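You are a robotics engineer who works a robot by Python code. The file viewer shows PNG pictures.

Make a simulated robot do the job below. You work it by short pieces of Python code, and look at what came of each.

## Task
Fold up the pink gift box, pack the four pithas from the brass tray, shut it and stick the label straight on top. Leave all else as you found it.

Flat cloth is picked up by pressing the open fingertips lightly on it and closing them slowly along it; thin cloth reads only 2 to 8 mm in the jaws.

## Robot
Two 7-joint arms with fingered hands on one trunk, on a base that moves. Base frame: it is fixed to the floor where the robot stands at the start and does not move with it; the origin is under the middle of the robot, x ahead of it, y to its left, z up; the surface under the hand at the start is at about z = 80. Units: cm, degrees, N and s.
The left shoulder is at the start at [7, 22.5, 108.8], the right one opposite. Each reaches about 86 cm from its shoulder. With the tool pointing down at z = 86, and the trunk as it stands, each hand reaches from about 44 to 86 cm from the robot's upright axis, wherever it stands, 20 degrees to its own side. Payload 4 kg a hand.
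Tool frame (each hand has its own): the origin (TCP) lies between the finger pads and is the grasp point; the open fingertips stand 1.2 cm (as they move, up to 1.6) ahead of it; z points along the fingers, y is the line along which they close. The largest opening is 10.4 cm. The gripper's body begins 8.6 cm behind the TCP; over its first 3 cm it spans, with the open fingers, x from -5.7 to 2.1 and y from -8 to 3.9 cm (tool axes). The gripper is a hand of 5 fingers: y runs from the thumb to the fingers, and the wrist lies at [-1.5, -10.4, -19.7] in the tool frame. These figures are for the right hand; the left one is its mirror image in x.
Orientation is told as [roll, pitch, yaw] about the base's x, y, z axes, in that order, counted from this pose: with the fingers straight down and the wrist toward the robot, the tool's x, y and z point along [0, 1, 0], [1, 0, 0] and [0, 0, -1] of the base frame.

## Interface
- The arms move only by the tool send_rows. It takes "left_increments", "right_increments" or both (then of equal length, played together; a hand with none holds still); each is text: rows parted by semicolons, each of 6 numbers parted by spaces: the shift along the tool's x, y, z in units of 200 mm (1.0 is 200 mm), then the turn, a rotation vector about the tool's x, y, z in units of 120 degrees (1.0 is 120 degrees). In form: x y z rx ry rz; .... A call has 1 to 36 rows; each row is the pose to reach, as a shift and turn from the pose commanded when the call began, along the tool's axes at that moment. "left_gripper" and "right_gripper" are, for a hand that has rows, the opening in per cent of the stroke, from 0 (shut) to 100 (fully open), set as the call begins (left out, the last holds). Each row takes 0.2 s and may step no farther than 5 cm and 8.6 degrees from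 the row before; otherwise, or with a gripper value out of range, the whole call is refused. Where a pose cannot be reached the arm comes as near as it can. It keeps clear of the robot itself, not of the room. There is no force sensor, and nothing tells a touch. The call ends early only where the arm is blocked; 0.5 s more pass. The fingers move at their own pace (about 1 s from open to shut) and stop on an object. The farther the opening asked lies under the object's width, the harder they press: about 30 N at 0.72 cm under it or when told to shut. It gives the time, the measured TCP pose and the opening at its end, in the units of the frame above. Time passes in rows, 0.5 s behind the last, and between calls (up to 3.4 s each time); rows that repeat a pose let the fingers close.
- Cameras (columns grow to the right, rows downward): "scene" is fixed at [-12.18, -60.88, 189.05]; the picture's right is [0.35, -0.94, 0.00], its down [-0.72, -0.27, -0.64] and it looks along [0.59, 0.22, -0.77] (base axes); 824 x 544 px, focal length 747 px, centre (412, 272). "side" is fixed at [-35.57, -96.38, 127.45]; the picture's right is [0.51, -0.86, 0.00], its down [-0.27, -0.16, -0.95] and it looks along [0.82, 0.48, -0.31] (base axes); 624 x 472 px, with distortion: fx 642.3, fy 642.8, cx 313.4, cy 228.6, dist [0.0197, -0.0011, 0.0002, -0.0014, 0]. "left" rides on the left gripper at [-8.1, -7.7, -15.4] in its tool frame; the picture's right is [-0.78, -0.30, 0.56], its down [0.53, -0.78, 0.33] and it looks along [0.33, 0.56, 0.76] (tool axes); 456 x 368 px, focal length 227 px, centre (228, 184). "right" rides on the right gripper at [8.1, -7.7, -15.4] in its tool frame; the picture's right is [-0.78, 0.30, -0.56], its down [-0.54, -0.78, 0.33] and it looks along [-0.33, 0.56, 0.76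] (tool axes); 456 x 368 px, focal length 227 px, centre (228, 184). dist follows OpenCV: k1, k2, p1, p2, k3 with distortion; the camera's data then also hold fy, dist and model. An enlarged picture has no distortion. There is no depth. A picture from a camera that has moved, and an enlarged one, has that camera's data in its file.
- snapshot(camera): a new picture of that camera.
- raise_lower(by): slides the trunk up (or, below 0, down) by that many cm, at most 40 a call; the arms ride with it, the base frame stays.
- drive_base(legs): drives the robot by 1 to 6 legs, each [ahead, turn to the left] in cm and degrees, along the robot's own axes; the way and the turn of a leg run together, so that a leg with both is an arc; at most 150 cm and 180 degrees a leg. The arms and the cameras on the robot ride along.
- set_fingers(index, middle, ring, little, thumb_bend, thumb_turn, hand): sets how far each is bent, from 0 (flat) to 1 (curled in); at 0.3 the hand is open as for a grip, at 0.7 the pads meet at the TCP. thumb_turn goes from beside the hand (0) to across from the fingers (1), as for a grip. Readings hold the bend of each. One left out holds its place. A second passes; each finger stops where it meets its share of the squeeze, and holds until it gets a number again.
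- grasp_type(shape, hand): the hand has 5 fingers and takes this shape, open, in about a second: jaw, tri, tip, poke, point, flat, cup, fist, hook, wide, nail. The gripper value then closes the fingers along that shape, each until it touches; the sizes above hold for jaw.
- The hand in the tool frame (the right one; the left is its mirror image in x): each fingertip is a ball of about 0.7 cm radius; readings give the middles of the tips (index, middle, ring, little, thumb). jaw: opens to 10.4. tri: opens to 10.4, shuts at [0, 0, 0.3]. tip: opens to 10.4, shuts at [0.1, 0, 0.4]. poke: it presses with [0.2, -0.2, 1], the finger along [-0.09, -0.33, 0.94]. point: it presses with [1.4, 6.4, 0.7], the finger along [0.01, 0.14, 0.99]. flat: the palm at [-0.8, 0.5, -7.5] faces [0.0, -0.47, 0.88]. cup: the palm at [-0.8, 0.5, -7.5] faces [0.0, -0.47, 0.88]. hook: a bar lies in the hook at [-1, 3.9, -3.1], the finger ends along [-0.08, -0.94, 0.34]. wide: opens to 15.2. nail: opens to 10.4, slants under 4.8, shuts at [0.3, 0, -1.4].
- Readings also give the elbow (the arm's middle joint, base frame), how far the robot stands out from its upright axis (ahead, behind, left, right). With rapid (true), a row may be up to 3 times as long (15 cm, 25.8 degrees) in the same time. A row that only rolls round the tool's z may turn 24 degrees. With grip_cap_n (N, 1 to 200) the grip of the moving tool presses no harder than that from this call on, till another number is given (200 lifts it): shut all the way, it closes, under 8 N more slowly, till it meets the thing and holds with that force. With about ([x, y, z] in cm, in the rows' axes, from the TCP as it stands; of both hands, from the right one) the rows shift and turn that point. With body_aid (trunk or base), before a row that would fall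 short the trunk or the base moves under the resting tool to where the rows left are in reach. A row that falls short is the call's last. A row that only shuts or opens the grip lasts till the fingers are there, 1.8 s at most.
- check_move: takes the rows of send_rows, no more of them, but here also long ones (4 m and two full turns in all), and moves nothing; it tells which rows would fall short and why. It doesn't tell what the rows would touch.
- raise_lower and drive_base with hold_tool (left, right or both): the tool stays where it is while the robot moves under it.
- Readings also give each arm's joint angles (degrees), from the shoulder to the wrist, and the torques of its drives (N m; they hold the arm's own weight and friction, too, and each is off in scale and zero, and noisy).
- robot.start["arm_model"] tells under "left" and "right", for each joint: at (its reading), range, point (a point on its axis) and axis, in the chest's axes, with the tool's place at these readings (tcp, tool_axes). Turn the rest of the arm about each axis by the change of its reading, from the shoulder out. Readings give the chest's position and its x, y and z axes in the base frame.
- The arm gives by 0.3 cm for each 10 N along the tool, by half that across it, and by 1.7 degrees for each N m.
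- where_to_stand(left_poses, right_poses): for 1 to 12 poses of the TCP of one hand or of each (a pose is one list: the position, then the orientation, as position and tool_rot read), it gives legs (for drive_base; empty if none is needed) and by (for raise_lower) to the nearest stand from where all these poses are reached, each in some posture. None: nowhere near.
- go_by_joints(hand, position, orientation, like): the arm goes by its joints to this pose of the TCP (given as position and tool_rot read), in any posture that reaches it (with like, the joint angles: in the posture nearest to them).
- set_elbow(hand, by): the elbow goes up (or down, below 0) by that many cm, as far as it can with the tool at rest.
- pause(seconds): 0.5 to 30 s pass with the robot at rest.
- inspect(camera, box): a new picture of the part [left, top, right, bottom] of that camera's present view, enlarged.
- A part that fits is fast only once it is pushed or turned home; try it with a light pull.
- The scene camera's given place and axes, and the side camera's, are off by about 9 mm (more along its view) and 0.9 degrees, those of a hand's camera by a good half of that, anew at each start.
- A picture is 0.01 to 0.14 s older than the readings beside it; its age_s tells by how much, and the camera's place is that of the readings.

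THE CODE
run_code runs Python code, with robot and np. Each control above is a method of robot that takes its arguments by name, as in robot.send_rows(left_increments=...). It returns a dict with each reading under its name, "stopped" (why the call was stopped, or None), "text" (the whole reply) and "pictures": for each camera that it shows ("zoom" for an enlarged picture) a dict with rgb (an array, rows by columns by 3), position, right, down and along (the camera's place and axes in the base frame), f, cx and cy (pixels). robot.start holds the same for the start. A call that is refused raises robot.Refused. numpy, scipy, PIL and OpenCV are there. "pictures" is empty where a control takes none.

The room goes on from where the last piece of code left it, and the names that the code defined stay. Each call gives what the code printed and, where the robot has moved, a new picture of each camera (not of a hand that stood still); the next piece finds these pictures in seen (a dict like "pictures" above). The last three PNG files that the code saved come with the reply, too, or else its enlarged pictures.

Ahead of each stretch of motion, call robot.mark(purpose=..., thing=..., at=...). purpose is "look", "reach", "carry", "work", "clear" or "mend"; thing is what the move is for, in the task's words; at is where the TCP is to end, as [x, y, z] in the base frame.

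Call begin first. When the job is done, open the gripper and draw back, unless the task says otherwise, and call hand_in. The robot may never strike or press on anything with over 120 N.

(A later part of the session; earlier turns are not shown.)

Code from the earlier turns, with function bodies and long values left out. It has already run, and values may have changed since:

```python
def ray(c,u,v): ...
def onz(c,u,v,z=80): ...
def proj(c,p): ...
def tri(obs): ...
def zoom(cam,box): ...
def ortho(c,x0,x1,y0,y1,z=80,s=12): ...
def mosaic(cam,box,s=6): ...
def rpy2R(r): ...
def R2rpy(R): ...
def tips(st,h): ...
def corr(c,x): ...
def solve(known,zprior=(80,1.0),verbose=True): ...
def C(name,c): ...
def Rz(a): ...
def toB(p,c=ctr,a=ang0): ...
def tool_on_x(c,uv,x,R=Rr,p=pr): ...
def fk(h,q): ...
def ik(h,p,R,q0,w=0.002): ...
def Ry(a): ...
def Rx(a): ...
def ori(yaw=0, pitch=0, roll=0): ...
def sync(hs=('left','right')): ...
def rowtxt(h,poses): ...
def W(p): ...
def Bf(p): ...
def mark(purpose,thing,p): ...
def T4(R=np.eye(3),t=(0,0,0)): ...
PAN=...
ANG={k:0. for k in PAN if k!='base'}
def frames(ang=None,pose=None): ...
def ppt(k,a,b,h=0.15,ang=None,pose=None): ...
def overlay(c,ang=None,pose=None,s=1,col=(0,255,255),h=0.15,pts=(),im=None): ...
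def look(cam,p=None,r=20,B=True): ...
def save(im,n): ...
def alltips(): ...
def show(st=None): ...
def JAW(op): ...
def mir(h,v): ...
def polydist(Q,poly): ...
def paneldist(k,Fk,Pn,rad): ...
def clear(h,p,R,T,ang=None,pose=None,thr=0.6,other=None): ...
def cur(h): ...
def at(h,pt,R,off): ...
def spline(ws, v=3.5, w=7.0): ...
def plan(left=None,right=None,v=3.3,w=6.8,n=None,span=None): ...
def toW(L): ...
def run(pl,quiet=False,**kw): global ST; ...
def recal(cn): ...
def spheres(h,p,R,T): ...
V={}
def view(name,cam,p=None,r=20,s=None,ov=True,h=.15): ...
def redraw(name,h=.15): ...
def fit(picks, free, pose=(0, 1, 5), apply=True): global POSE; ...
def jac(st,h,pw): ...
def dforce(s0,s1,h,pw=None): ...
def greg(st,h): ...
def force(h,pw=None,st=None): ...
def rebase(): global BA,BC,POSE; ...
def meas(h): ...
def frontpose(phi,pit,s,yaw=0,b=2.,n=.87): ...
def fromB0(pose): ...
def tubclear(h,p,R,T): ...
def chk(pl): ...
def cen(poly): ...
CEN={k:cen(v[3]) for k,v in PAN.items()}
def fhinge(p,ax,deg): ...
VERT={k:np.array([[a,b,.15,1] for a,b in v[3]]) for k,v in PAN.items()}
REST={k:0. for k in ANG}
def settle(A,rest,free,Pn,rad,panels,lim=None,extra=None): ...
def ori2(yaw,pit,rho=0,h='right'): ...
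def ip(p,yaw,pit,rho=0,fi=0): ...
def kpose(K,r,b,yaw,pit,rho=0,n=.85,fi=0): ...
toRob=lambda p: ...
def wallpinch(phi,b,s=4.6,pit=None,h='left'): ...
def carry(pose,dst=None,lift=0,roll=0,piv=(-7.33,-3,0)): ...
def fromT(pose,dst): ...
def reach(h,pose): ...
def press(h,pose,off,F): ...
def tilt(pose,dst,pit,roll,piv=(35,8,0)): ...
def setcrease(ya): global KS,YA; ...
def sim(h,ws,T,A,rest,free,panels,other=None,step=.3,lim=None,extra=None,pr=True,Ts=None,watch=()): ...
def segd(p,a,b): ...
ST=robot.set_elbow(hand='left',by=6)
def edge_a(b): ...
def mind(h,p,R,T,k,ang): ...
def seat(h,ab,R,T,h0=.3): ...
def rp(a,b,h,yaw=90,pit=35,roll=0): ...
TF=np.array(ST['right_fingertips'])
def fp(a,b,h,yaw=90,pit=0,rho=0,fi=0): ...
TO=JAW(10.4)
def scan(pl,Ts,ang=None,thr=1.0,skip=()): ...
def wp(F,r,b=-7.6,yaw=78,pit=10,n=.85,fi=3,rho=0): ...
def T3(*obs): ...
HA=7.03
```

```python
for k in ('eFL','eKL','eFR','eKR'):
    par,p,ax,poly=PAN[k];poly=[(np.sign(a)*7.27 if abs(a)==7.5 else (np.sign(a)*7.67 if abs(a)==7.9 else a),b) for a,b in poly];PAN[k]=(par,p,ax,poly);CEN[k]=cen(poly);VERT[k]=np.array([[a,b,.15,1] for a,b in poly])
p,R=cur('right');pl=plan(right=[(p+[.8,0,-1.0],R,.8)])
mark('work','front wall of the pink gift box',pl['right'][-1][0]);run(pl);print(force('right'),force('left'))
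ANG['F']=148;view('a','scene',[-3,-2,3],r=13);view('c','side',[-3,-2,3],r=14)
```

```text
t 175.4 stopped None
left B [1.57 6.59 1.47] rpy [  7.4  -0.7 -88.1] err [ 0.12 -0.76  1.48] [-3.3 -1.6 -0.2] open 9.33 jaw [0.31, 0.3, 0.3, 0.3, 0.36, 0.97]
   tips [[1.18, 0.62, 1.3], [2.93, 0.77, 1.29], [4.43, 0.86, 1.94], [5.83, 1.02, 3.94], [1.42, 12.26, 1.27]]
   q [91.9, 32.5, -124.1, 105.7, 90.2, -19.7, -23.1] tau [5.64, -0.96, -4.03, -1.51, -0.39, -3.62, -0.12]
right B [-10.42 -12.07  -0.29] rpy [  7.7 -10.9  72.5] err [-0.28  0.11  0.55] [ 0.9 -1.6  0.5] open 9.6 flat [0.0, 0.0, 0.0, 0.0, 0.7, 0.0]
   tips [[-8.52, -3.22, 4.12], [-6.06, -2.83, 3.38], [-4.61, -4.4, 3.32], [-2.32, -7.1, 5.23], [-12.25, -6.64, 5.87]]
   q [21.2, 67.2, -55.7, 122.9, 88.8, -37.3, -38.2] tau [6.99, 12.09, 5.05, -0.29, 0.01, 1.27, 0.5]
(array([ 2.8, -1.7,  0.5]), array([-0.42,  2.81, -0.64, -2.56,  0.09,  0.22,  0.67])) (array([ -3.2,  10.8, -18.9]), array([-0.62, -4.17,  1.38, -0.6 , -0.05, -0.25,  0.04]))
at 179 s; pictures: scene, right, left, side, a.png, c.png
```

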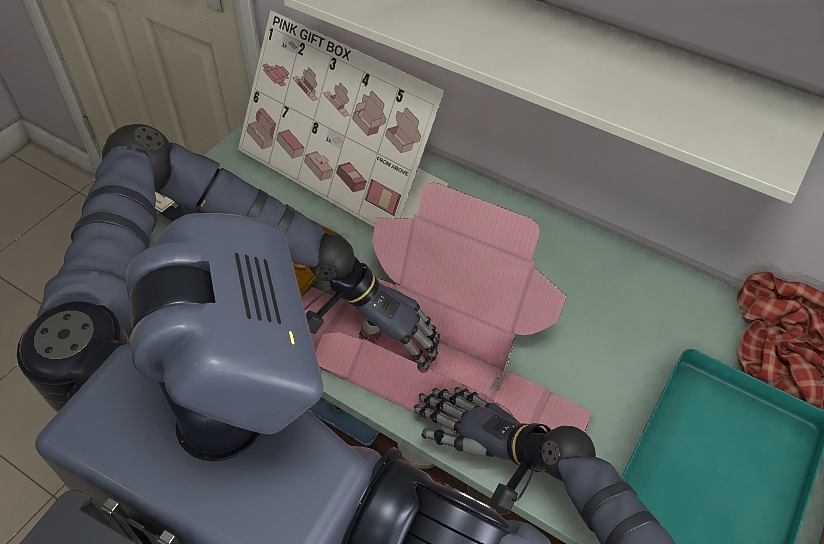

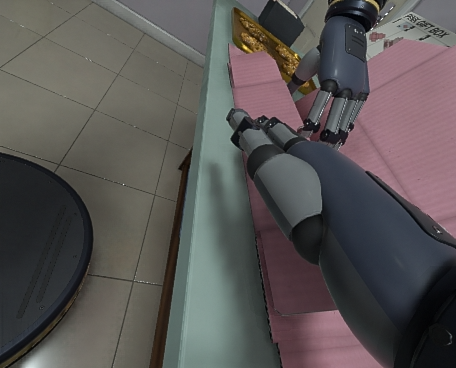

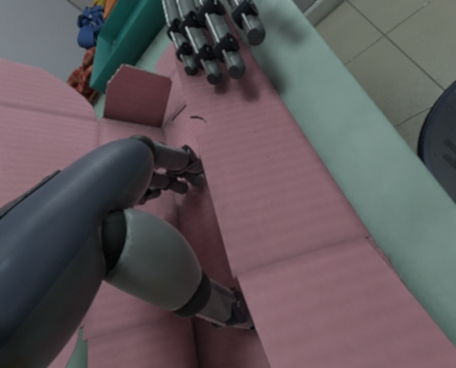

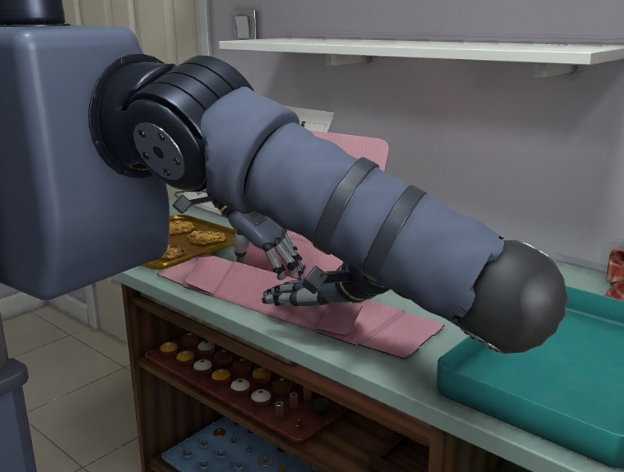

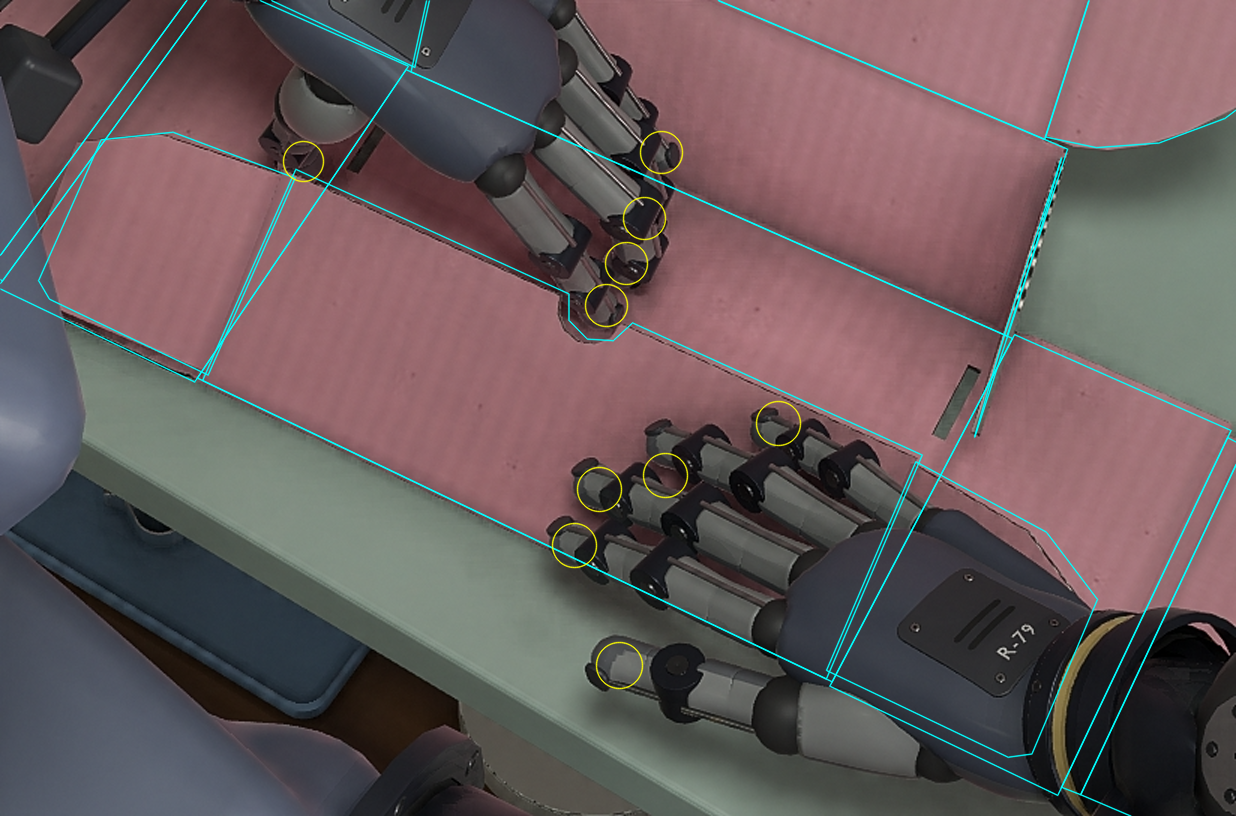

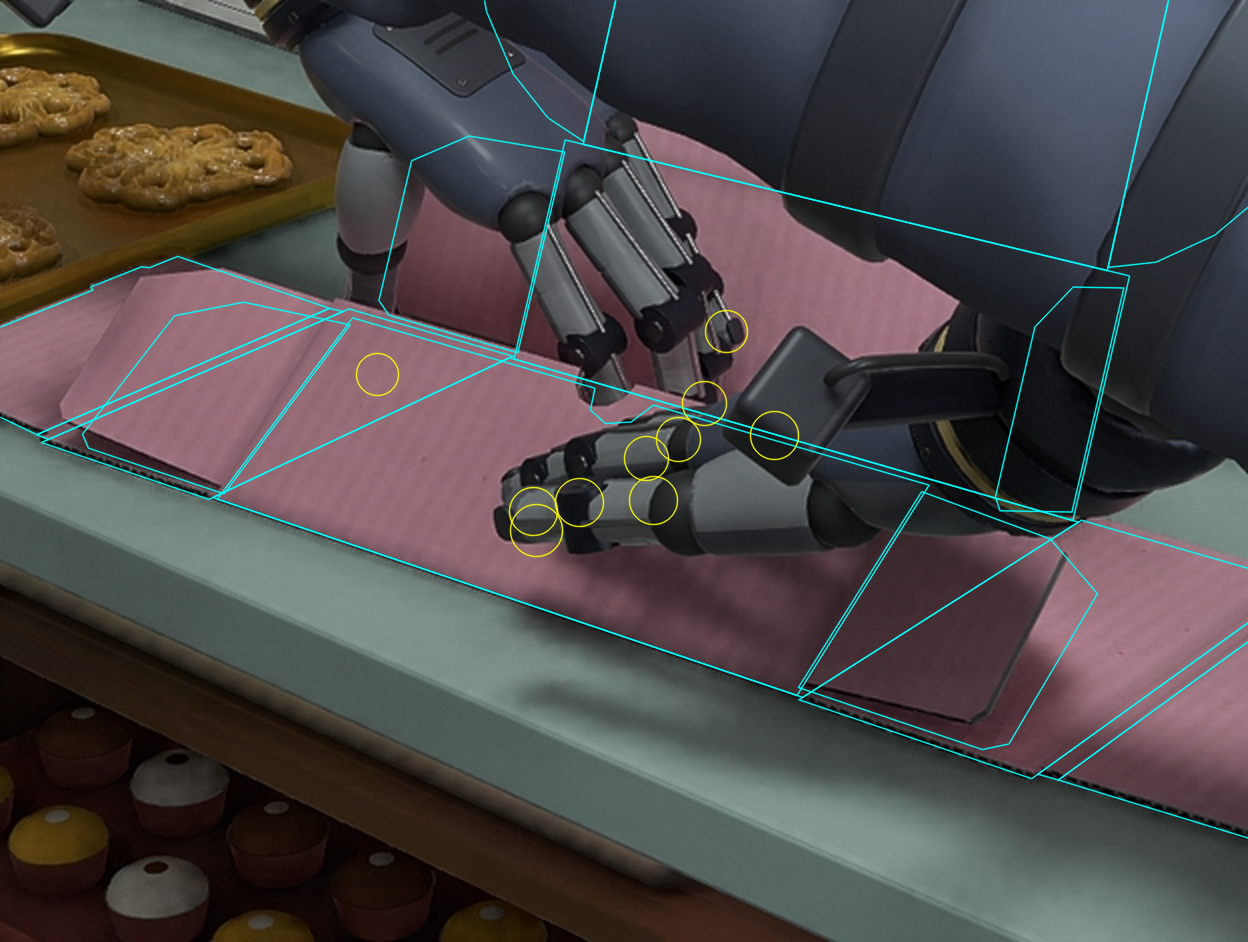

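```python
fit([('c','F',(-14.57,11.3,0),(334,299)),('c','F',(-14.57,1.15,0),(577,369)),('c','F',(-14.57,-1.15,0),(637,386)),('a','F',(-14.57,-1.15,.15),(625,326)),('c','eFL',(-12.78,17.97,0),(140,278)),('c','eFR',(-12.78,-17.97,0),(1063,557))],['F','eFL','eFR'],pose=())
def wp(F,r,b=-7.6,yaw=78,pit=10,n=.85,fi=3,rho=0):
    f=np.radians(F);return fp(-HA-r*np.cos(f)-n*np.sin(f),b,.15+r*np.sin(f)-n*np.cos(f),yaw,pit,rho,fi)
REST.update(F=82.5,eFR=-4,eFL=-4,K=68);Ls=spheres('left',*meas('left'),TO)
ws=[wp(115,5.4,rho=-6),wp(85,5.3,-8.5),wp(62,5.0,-12,76,8),fp(-10.4,-15.9,3.4,72,4,5,2),fp(-6.0,-15.5,3.4,70,2,12,2),fp(-5.2,-14.3,3.0,78,0,24),fp(-4.2,-12,2.8,88,0,33),fp(-4.0,-10,2.8,90,0,36),fp(-4.0,-8.3,2.8,90,0,36),fp(-4.4,-12,3.2,90,0,35),fp(-5,-16,4,88,0,30)]
A,rs=sim('right',[cur('right')]+ws,TF,dict(ANG,F=146),REST,['F','eFR','eKR'],['F','eFR','K','eKR']);print(rs['F'],rs['eFR'])
print([{k:v for k,v in clear('right',*w,TF,ang={'eFR':170,'F':170},thr=1.0,other=Ls).items() if k not in('F','eFR')} for w in ws])
print([reach('right',w) for w in ws],[tubclear('right',*w,TF)[1] for w in ws])
```

```text
pose [ 0.03 -0.03  0.    0.    0.    0.02] {'F': 140.2, 'eFL': -12.6, 'eFR': -10.5} res [0.09 0.1  0.08 0.08 0.05 0.15]
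1 {'F': 116, 'eFR': -4, 'eKR': 79} {'F:little_tip': 1.4} low 4.0 []
2 {'F': 92, 'eFR': -4, 'eKR': 79} {} low 3.6 []
3 {'F': 92, 'eFR': -4, 'eKR': 79} {} low 2.3 []
4 {'F': 92, 'eFR': -4, 'eKR': 79} {} low 1.8 []
5 {'F': 92, 'eFR': 20, 'eKR': 79} {'eFR:ring_tip': 14.7, 'eFR:little_tip': 0.0} low 1.6 []
6 {'F': 92, 'eFR': 73, 'eKR': 79} {'eFR:ring_tip': 1.0} low 2.3 []
7 {'F': 89, 'eFR': 107, 'eKR': 79} {'eFR:middle_tip': 1.3} low 2.1 []
8 {'F': 87, 'eFR': 127, 'eKR': 79} {'eFR:middle_tip': 1.1} low 2.1 []
9 {'F': 84, 'eFR': 142, 'eKR': 79} {'eFR:index_tip': 1.5} low 2.1 []
10 {'F': 90, 'eFR': 110, 'eKR': 79} {'eFR:middle_tip': 0.6} low 2.5 []
11 {'F': 92, 'eFR': 82, 'eKR': 79} {} low 3.3 []
91.8967742807308 82.18722413948822
[{}, {}, {}, {}, {}, {}, {'eKR': ('little_tip', 0.06)}, {}, {}, {'eKR': ('little_tip', 0.66)}, {}]
[30.7, 29.0, 28.6, 30.3, 31.8, 36.4, 38.9, 38.9, 38.6, 39.0, 39.3] [11.3, 10.5, 8.8, 5.7, 6.4, 7.1, 6.2, 6.2, 6.9, 6.4, 7.2]
at 179 s; pictures: none, as the robot has not moved
```

```python
ws=[wp(118,5.5,rho=-6)+(2.2,),wp(88,5.4,-8.5)+(2.6,),wp(60,5.2,-12,76,8),fp(-10.6,-15.9,3.6,72,4,5,2),fp(-6.0,-15.5,4.6,70,2,12,2)+(2.4,),fp(-5.2,-14.3,4.2,78,0,24)+(2.2,),fp(-4.2,-12,3.6,88,0,33)+(2.,),fp(-4.0,-10,2.9,90,0,37)+(1.8,),fp(-4.1,-7.9,2.2,90,0,39)+(1.5,),fp(-4.3,-11.5,2.2,90,0,39)+(2.2,),fp(-5,-16,3,88,0,33)]
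A,rs=sim('right',ws[2:],TF,dict(ANG,F=82,eFR=-4),REST,['F','eFR','eKR'],['F','eFR','K','eKR']);print(rs['F'],rs['eFR'])
pl=plan(right=ws);print([tubclear('right',*w[:2],TF)[1] for w in ws])
if chk(pl) and 82<rs['eFR']<92:
    mark('work','right front ear of the pink gift box',ws[-1][0]);run(pl)
    ANG.update(F=82,eFR=88,eFL=-4);view('a','scene',[-2,-4,3],r=13);view('b','left');view('c','side',[-3,-2,3],r=14)
```

```text
1 {'F': 82, 'eFR': -4, 'eKR': 79} {} low 2.0 []
2 {'F': 100, 'eFR': 11, 'eKR': 79} {'eFR:ring_tip': 14.6, 'eFR:little_tip': 9.7} low 2.8 []
3 {'F': 143, 'eFR': 2, 'eKR': 79} {'eFR:middle_tip': 3.5} low 3.5 []
4 {'F': 150, 'eFR': -3, 'eKR': 79} {'F:middle_tip': 3.3} low 2.9 []
5 {'F': 156, 'eFR': -3, 'eKR': 79} {'F:middle_tip': 3.4} low 2.2 []
6 {'F': 161, 'eFR': -3, 'eKR': 79} {'F:middle_tip': 3.7} low 1.5 []
7 {'F': 161, 'eFR': -3, 'eKR': 79} {'F:middle_tip': 3.8} low 1.5 []
8 {'F': 151, 'eFR': 2, 'eKR': 79} {'eFR:middle_tip': 3.3} low 2.3 []
101.40925197973988 -4.0
[11.4, 10.6, 8.8, 5.8, 7.2, 8.3, 7.0, 6.2, 6.2, 5.1, 6.3]
22 rows: ok
at 181 s; pictures: scene, side
```

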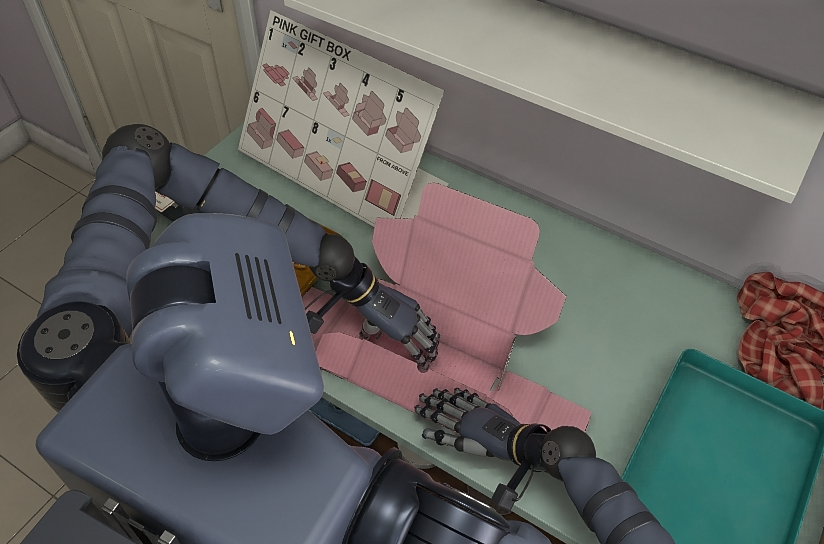

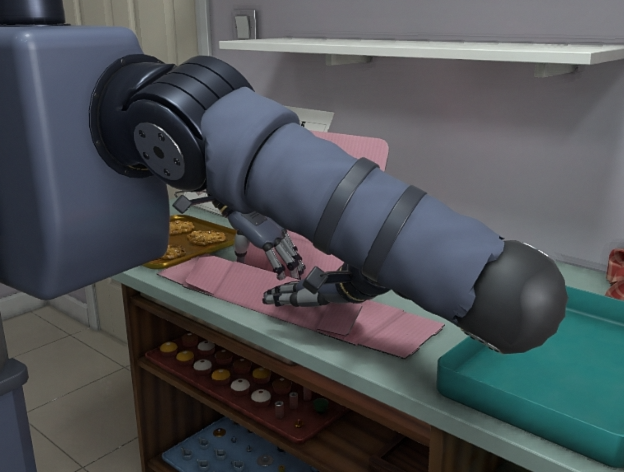

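```python
ws=[wp(118,5.5,rho=-6)+(2.2,),wp(88,5.4,-8.5)+(2.6,),wp(60,5.2,-13,74,8),fp(-10.2,-16.3,3.4,67,7,8,2),fp(-7.2,-16.4,3.9,65,6,14,2)+(2.4,),fp(-4.9,-15.9,4.5,67,4,18,2)+(2.4,),fp(-5.1,-14.2,4.0,78,1,25)+(2.2,),fp(-4.2,-12,3.5,88,0,33)+(2.,),fp(-4.0,-10,2.9,90,0,37)+(1.8,),fp(-4.1,-7.9,2.2,90,0,39)+(1.5,),fp(-4.3,-11.5,2.2,90,0,39)+(2.2,),fp(-5,-16,3,88,0,33)]
A,rs=sim('right',ws[2:],TF,dict(ANG,F=82,eFR=-4),REST,['F','eFR','eKR'],['F','eFR','K','eKR'],watch=[('eFR','little_tip')]);print(rs['F'],rs['eFR'])
pl=plan(right=ws);print([tubclear('right',*w[:2],TF)[1] for w in ws],[reach('right',w) for w in ws])
if chk(pl) and 82<rs['eFR']<92 and rs['F']<86:
    mark('work','right front ear of the pink gift box',ws[-1][0]);run(pl)
    ANG.update(F=82,eFR=88,eFL=-4);view('a','scene',[-2,-4,3],r=13);view('b','left');view('c','side',[-3,-2,3],r=14)
```

```text
1 {'F': 82, 'eFR': -4, 'eKR': 79} {} low 1.7 [[-11.4, -19.4, -0.6]]
2 {'F': 86, 'eFR': 11, 'eKR': 79} {'eFR:ring_tip': 0.3} low 2.0 [[-11.8, -19.5, 0.1]]
3 {'F': 91, 'eFR': 33, 'eKR': 79} {'eFR:ring_tip': 0.7} low 2.5 [[-12.8, -19.4, -1.0]]
4 {'F': 84, 'eFR': 75, 'eKR': 79} {'eFR:middle_tip': 0.8, 'eFR:ring_tip': 0.3} low 3.3 [[-13.2, -20.9, -2.2]]
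5 {'F': 80, 'eFR': 106, 'eKR': 79} {'eFR:middle_tip': 1.1} low 2.8 [[-12.6, -20.5, -3.4]]
6 {'F': 79, 'eFR': 125, 'eKR': 79} {'eFR:middle_tip': 1.0} low 2.2 [[-12.2, -20.3, -4.3]]
7 {'F': 78, 'eFR': 145, 'eKR': 79} {'eFR:index_tip': 1.4} low 1.5 [[-11.5, -19.9, -5.7]]
8 {'F': 81, 'eFR': 115, 'eKR': 79} {'eFR:middle_tip': 0.6} low 1.5 [[-12.1, -19.7, -3.5]]
9 {'F': 83, 'eFR': 85, 'eKR': 79} {} low 2.3 [[-12.7, -20.4, -4.0]]
82.5 85.25848532154833
[11.4, 10.6, 8.5, 4.9, 5.4, 6.2, 7.7, 6.9, 6.2, 6.2, 5.1, 6.3] [31.0, 29.1, 28.3, 30.2, 30.8, 31.8, 36.1, 38.6, 38.9, 38.5, 39.2, 39.5]
22 rows: ok
t 188.8 stopped None
left B [1.6  6.64 1.49] rpy [  7.   -0.8 -88. ] err [ 0.15 -0.7   1.5 ] [-3.5 -1.2 -0.1] open 9.44 jaw [0.31, 0.3, 0.3, 0.3, 0.35, 0.97]
   tips [[1.22, 0.67, 1.33], [2.97, 0.82, 1.31], [4.47, 0.92, 1.95], [5.89, 1.09, 3.94], [1.38, 12.51, 1.3]]
   q [91.8, 32.5, -124.0, 105.7, 90.5, -19.8, -23.2] tau [5.6, -0.58, -3.8, -1.54, -0.44, -3.4, -0.2]
right B [ -0.28 -24.72   2.24] rpy [-25.8   4.6 107.6] err [-0.21 -0.11  0.12] [-0.  -0.3  0. ] open 0.01 flat [0.0, 0.0, 0.01, 0.0, 0.7, 0.0]
   tips [[-5.31, -16.05, 3.14], [-3.5, -14.42, 3.69], [-1.22, -14.91, 4.59], [0.58, -16.05, 7.25], [-7.46, -20.82, 4.22]]
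   q [25.3, 73.8, -46.8, 111.5, 101.4, -49.6, -98.3] tau [7.8, 15.31, 5.54, 1.18, 0.54, 0.37, 0.05]
at 191 s; pictures: scene, right, left, side, a.png, b.png, c.png
```

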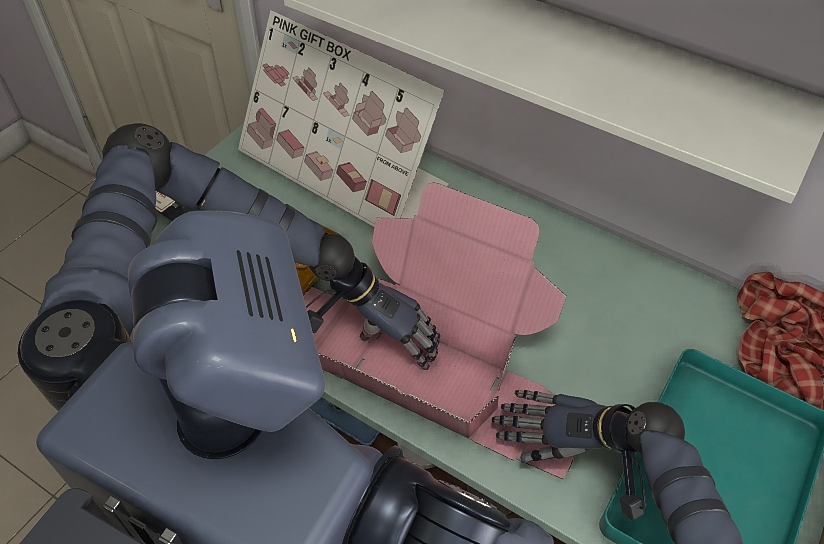

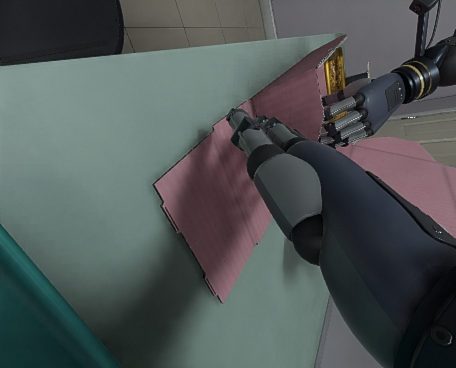

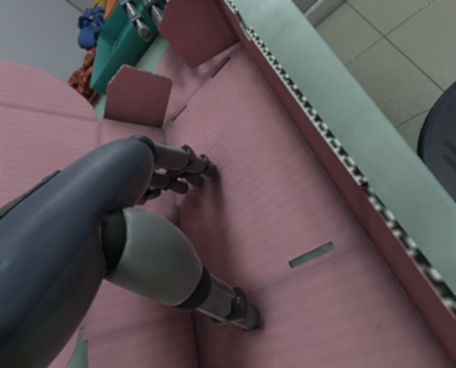

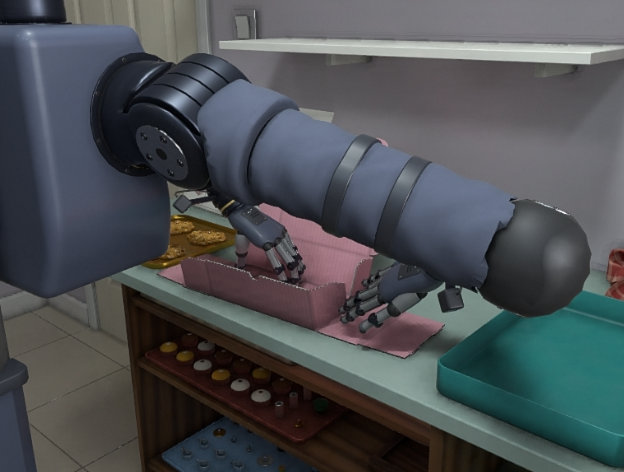

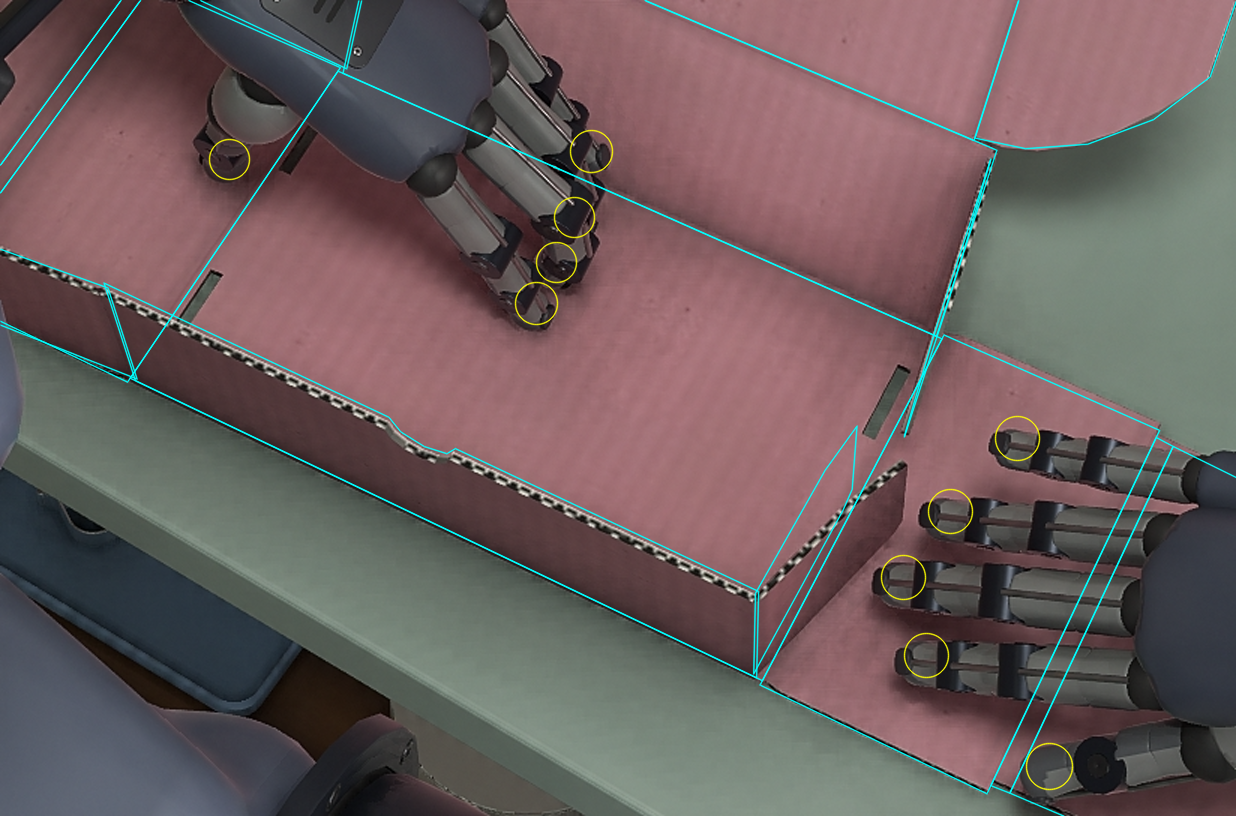

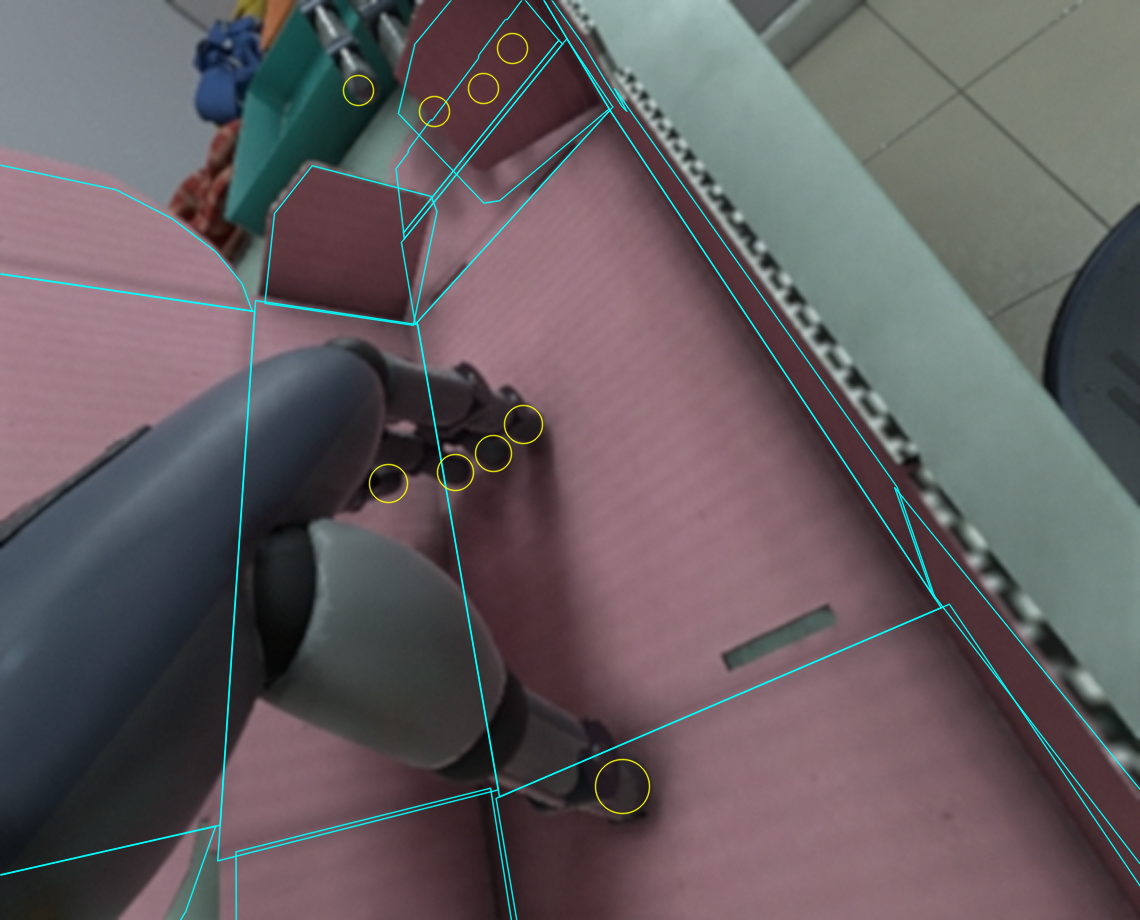

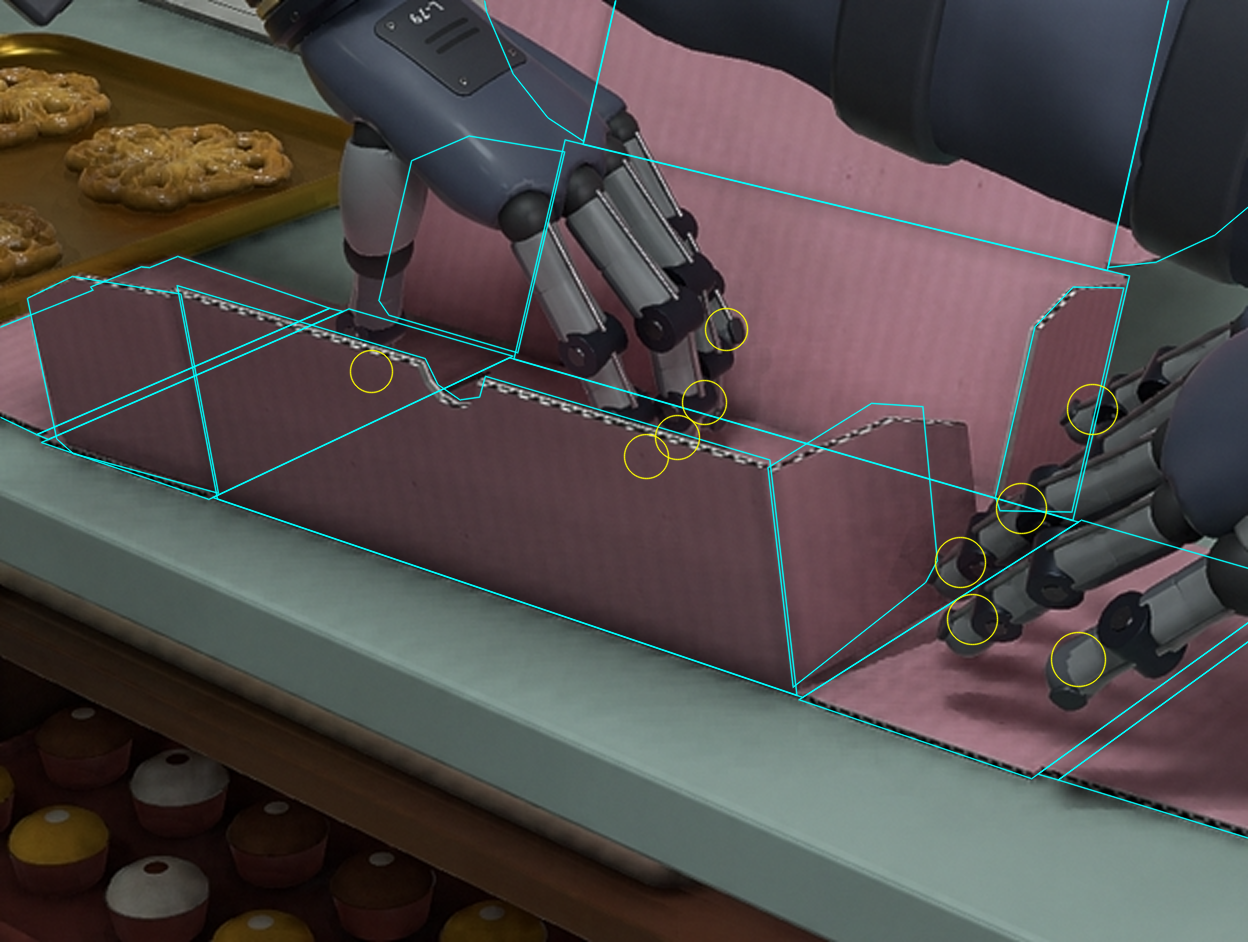

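```python
fit([('a','F',(-14.57,-11.3,.15),(754,598)),('a','eFR',(-12.78,-17.97,.15),(904,464)),('c','eFR',(-12.78,-17.97,0),(966,424)),('c','F',(-14.57,-11.3,.15),(770,466)),('c','F',(-14.57,11.3,.15),(179,291)),('c','eFL',(-12.78,17.97,.15),(28,298))],['F','eFR','eFL'],pose=())
REST.update(F=ANG['F'],eFR=ANG['eFR'],eFL=ANG['eFL'])
ws=[fp(-4.3,-12.5,3.7,90,0,35)+(2.2,),fp(-4.1,-10,3.1,90,0,37)+(1.8,),fp(-4.3,-7.8,2.3,90,0,39)+(1.4,)]
A,rs=sim('right',[cur('right')]+ws,TF,ANG,REST,['F','eFR','eKR'],['F','eFR','K','eKR'])
pl=plan(right=ws)
if chk(pl) and 143<A['eFR']<152:
    mark('work','right front ear of the pink gift box',ws[-1][0]);run(pl)
    ANG.update(F=A['F'],eFR=A['eFR']);view('a','scene',[-3,-8,3],r=10);view('b','left')
```

```text
pose [ 0.03 -0.03  0.    0.    0.    0.02] {'F': 80.3, 'eFR': 72.6, 'eFL': -2.3} res [0.04 0.09 0.08 0.14 0.22 0.01]
1 {'F': 79, 'eFR': 102, 'eKR': 79} {'eFR:middle_tip': 0.6} low 3.0 []
2 {'F': 77, 'eFR': 125, 'eKR': 79} {'eFR:middle_tip': 0.9} low 2.4 []
3 {'F': 75, 'eFR': 147, 'eKR': 79} {'eFR:index_tip': 1.4} low 1.6 []
7 rows: ok
t 192.9 stopped None
left B [1.63 6.66 1.44] rpy [  6.9  -0.7 -87.9] err [ 0.18 -0.69  1.45] [-3.4 -1.1  0. ] open 9.7 jaw [0.31, 0.3, 0.3, 0.3, 0.11, 0.97]
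   tips [[1.26, 0.69, 1.28], [2.95, 0.79, 1.31], [4.51, 0.94, 1.89], [5.93, 1.11, 3.87], [1.4, 12.52, 1.26]]
   q [92.0, 32.4, -124.0, 105.8, 90.5, -20.0, -22.9] tau [5.69, -0.96, -3.63, -1.46, -0.5, -3.29, -0.13]
right B [  1.33 -15.76   1.97] rpy [-29.8   6.1 112.7] err [-0.18  0.12  0.1 ] [ 0.   0.2 -0.2] open 0.01 flat [0.0, 0.0, 0.01, 0.0, 0.7, 0.0]
   tips [[-4.48, -7.64, 2.41], [-2.95, -5.82, 3.14], [-0.79, -6.05, 4.27], [0.99, -7.06, 6.99], [-6.32, -12.56, 3.4]]
   q [32.1, 61.6, -52.3, 114.4, 86.3, -51.3, -88.0] tau [9.08, 11.16, 5.06, 2.08, 0.62, 0.66, -0.01]
at 194 s; pictures: scene, right, side, a.png, b.png
```

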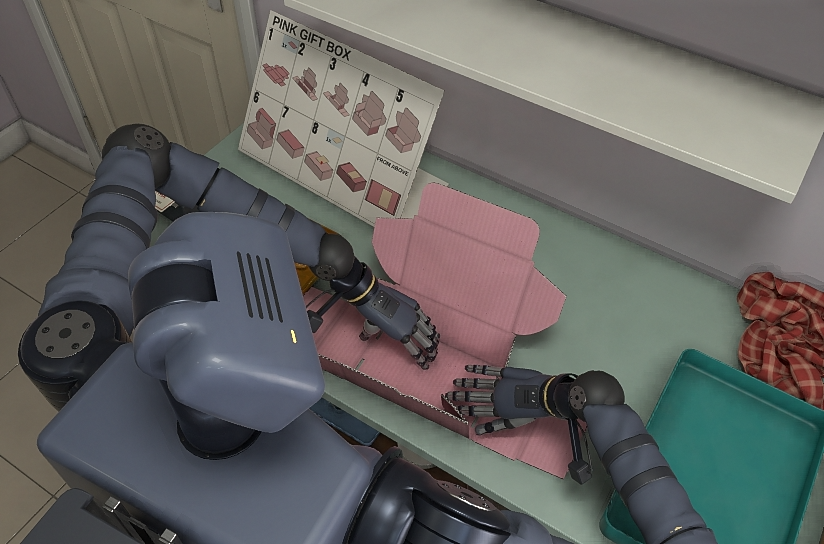

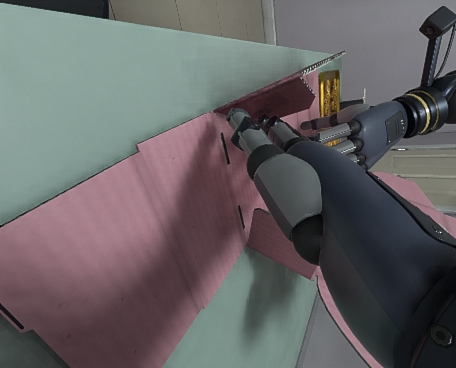

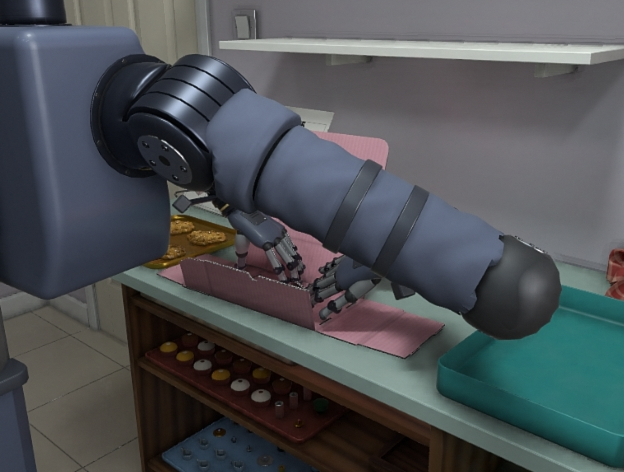

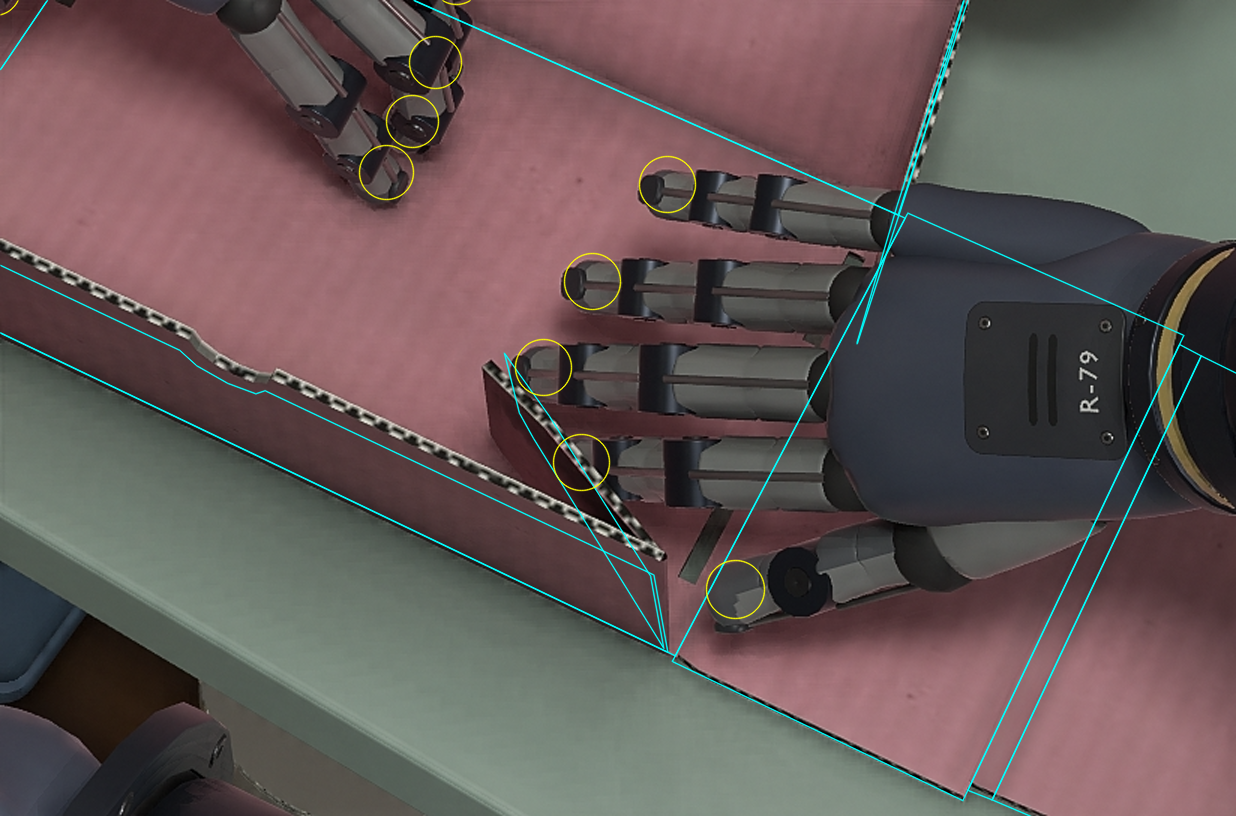

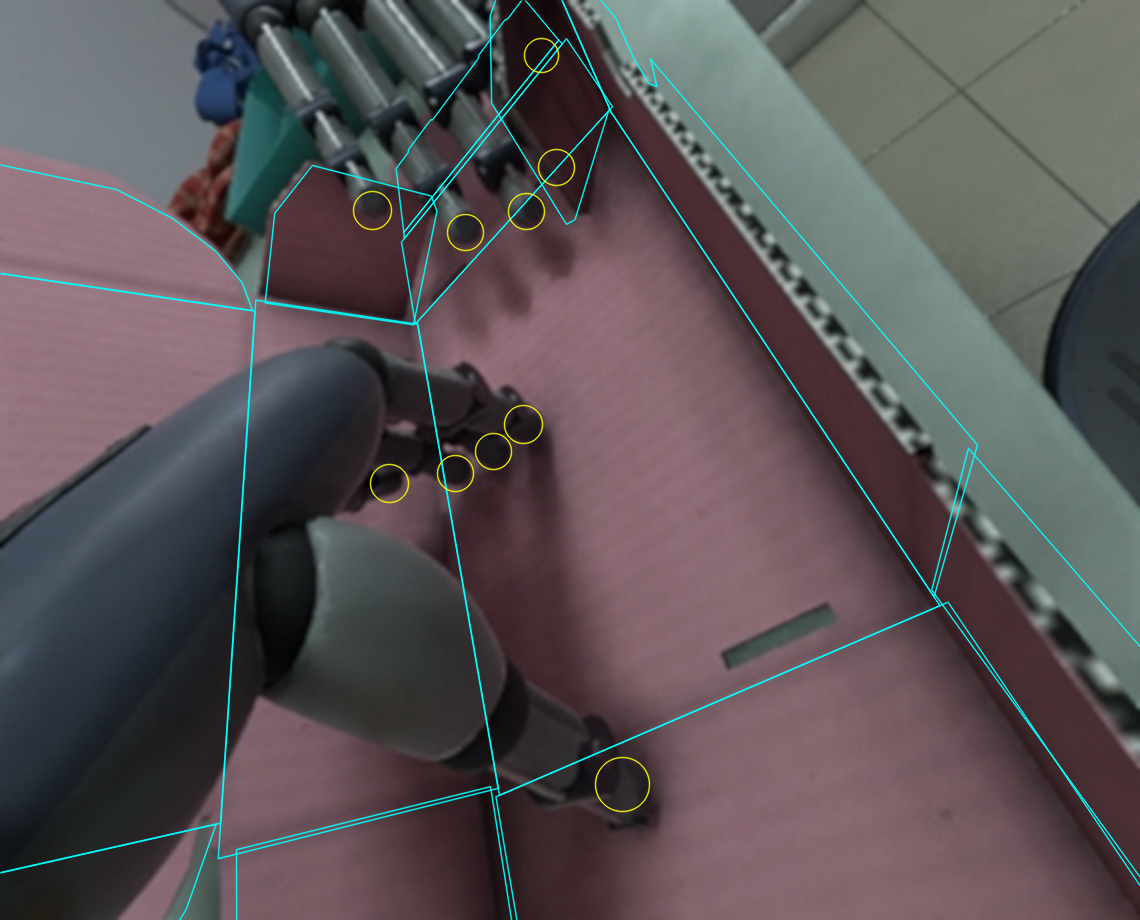

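```python
fit([('a','F',(-14.57,-11.3,.15),(665,556)),('a','eFR',(-12.78,-17.97,.15),(487,364)),('a','F',(-14.57,-1.15,.15),(275,374)),('a','eFR',(-7.67,-17.97,.15),(492,440)),('b','eFR',(-7.67,-17.97,.15),(578,216))],['F','eFR'],pose=())
rebase()
print([Bf(onz(*( (V['a'][0],u/1.5,v/1.5,79.79)))).round(2) for u,v in[(0,497),(400,707)]],edge_a(-3),edge_a(-24))
RC=np.array([*ST['robot x, y, heading'][:2],0]);print(Bf(RC))
```

```text
pose [ 0.03 -0.03  0.    0.    0.    0.02] {'F': 78.8, 'eFR': 154.0} res [0.06 0.09 0.02 0.2  0.44]
box [ 50.18 -40.22  79.79] -6.75
[array([-11.01,   5.21,   0.  ]), array([-11.34,  -6.17,   0.  ])] -12.319524091991477 -14.097170929420146
[-43.63906799   2.85993628 -79.78539986]
at 194 s; pictures: none, as the robot has not moved
```

```python
REST.update(F=80,eFR=85);ANG.update(F=80,eFR=85)
T6=JAW(6.0);print(T6.round(2))
def jp(a,b,h,yaw,pit,T=T6,fi=1,hand='right',roll=0): return at(hand,[a,b,h],ori(yaw,pit,roll),T[fi])
TH=-12.5;piv=np.array([0,24,0.]);sh=np.array([0,-1.5,0])
def dr(pose,u=1): Q=Rz(TH*u);return (piv+Q@(pose[0]-piv)+sh*u,Q@pose[1])+tuple(pose[2:])
LIM={'oR':(0,90),'rR':(-20,100),'iR':(-20,100)}
fw=[jp(-9.5,-26,-3.4,42,48),jp(-6.0,-23.2,-3.2,42,48),jp(-5.8,-23.0,0.2,44,48),jp(-4.2,-22.4,2.6,52,48),jp(-2.8,-21,5.6,62,47),jp(-1.5,-18.3,8.8,74,46),jp(-0.5,-14.6,11.2,84,45),jp(0,-11,12,90,44),jp(0,-8.2,11.2,90,41),jp(0,-6.6,9.0,90,33)]
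A,rs=sim('right',fw,T6,ANG,REST,['oR','rR','iR'],['oR','rR','iR'],lim=LIM,watch=[('iR','middle_tip'),('oR','thumb_tip')])
for w in fw:
    q=dr(w);print({k:v for k,v in clear('right',*q,T6,thr=1.5).items() if k=='table'},{k:v for k,v in clear('right',*w,T6,thr=1.5,other=Ls).items() if k in('F','eFR','eKR','K','wR','hand')},tubclear('right',*q,T6),reach('right',q))
```

```text
[[ 0.6   3.67  0.68]
 [-1.1   3.68  0.74]
 [-2.76  3.77  0.34]
 [-4.26  3.71 -1.26]
 [ 0.   -3.74  0.58]]
1 {'oR': 1, 'rR': 2, 'iR': 2} {'iR:ring': 0.1} low -9.3 [[-6.0, -22.9, -3.7], [-10.5, -25.6, -9.0]]
2 {'oR': 10, 'rR': 6, 'iR': 6} {'iR:ring': 0.2} low -5.9 [[-5.8, -22.3, -2.6], [-10.2, -24.5, -7.7]]
3 {'oR': 21, 'rR': 9, 'iR': 8} {'iR:index': 0.5} low -3.5 [[-4.2, -21.9, -2.3], [-8.2, -23.7, -7.7]]
4 {'oR': 33, 'rR': 12, 'iR': 10} {'iR:index': 0.7} low -0.4 [[-2.8, -22.0, -1.5], [-6.2, -22.9, -7.2]]
5 {'oR': 50, 'rR': 17, 'iR': 14} {'iR:index_tip': 1.1} low 2.9 [[-1.5, -22.2, -1.1], [-4.0, -21.5, -6.5]]
6 {'oR': 49, 'rR': 39, 'iR': 35} {'iR:index_tip': 1.4} low 5.4 [[-0.5, -24.7, -0.8], [-2.2, -21.4, -2.3]]
7 {'oR': 33, 'rR': 59, 'iR': 52} {'iR:thumb_tip': 4.4} low 6.3 [[0.0, -29.5, -1.5], [-1.1, -19.4, 3.2]]
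8 {'oR': 10, 'rR': 78, 'iR': 59} {'iR:thumb_tip': 1.8} low 5.7 [[0.0, -33.9, -1.5], [-1.1, -15.0, 5.9]]
9 {'oR': 4, 'rR': 92, 'iR': 59} {'iR:thumb_tip': 1.6} low 4.4 [[0.0, -34.3, -1.6], [-1.1, -13.3, 5.0]]
{} {} ('wrist', -4.2) 41.9
{'table': ('ring_tip', 0.68)} {} ('wrist', -4.2) 40.7
{'table': ('ring_tip', 0.53)} {} ('wrist', -4.2) 37.8
{} {} ('wrist', -3.2) 37.0
{} {} ('wrist', 0.2) 35.9
{} {} ('wrist', 3.9) 35.3
{} {} ('wrist', 6.7) 35.3
{} {} ('wrist', 7.9) 35.5
{} {'eFR': ('thumb_tip', 1.28)} ('wrist', 8.4) 34.5
{} {'eFR': ('thumb_tip', 0.27)} ('wrist', 9.8) 33.4
at 194 s; pictures: none, as the robot has not moved
```

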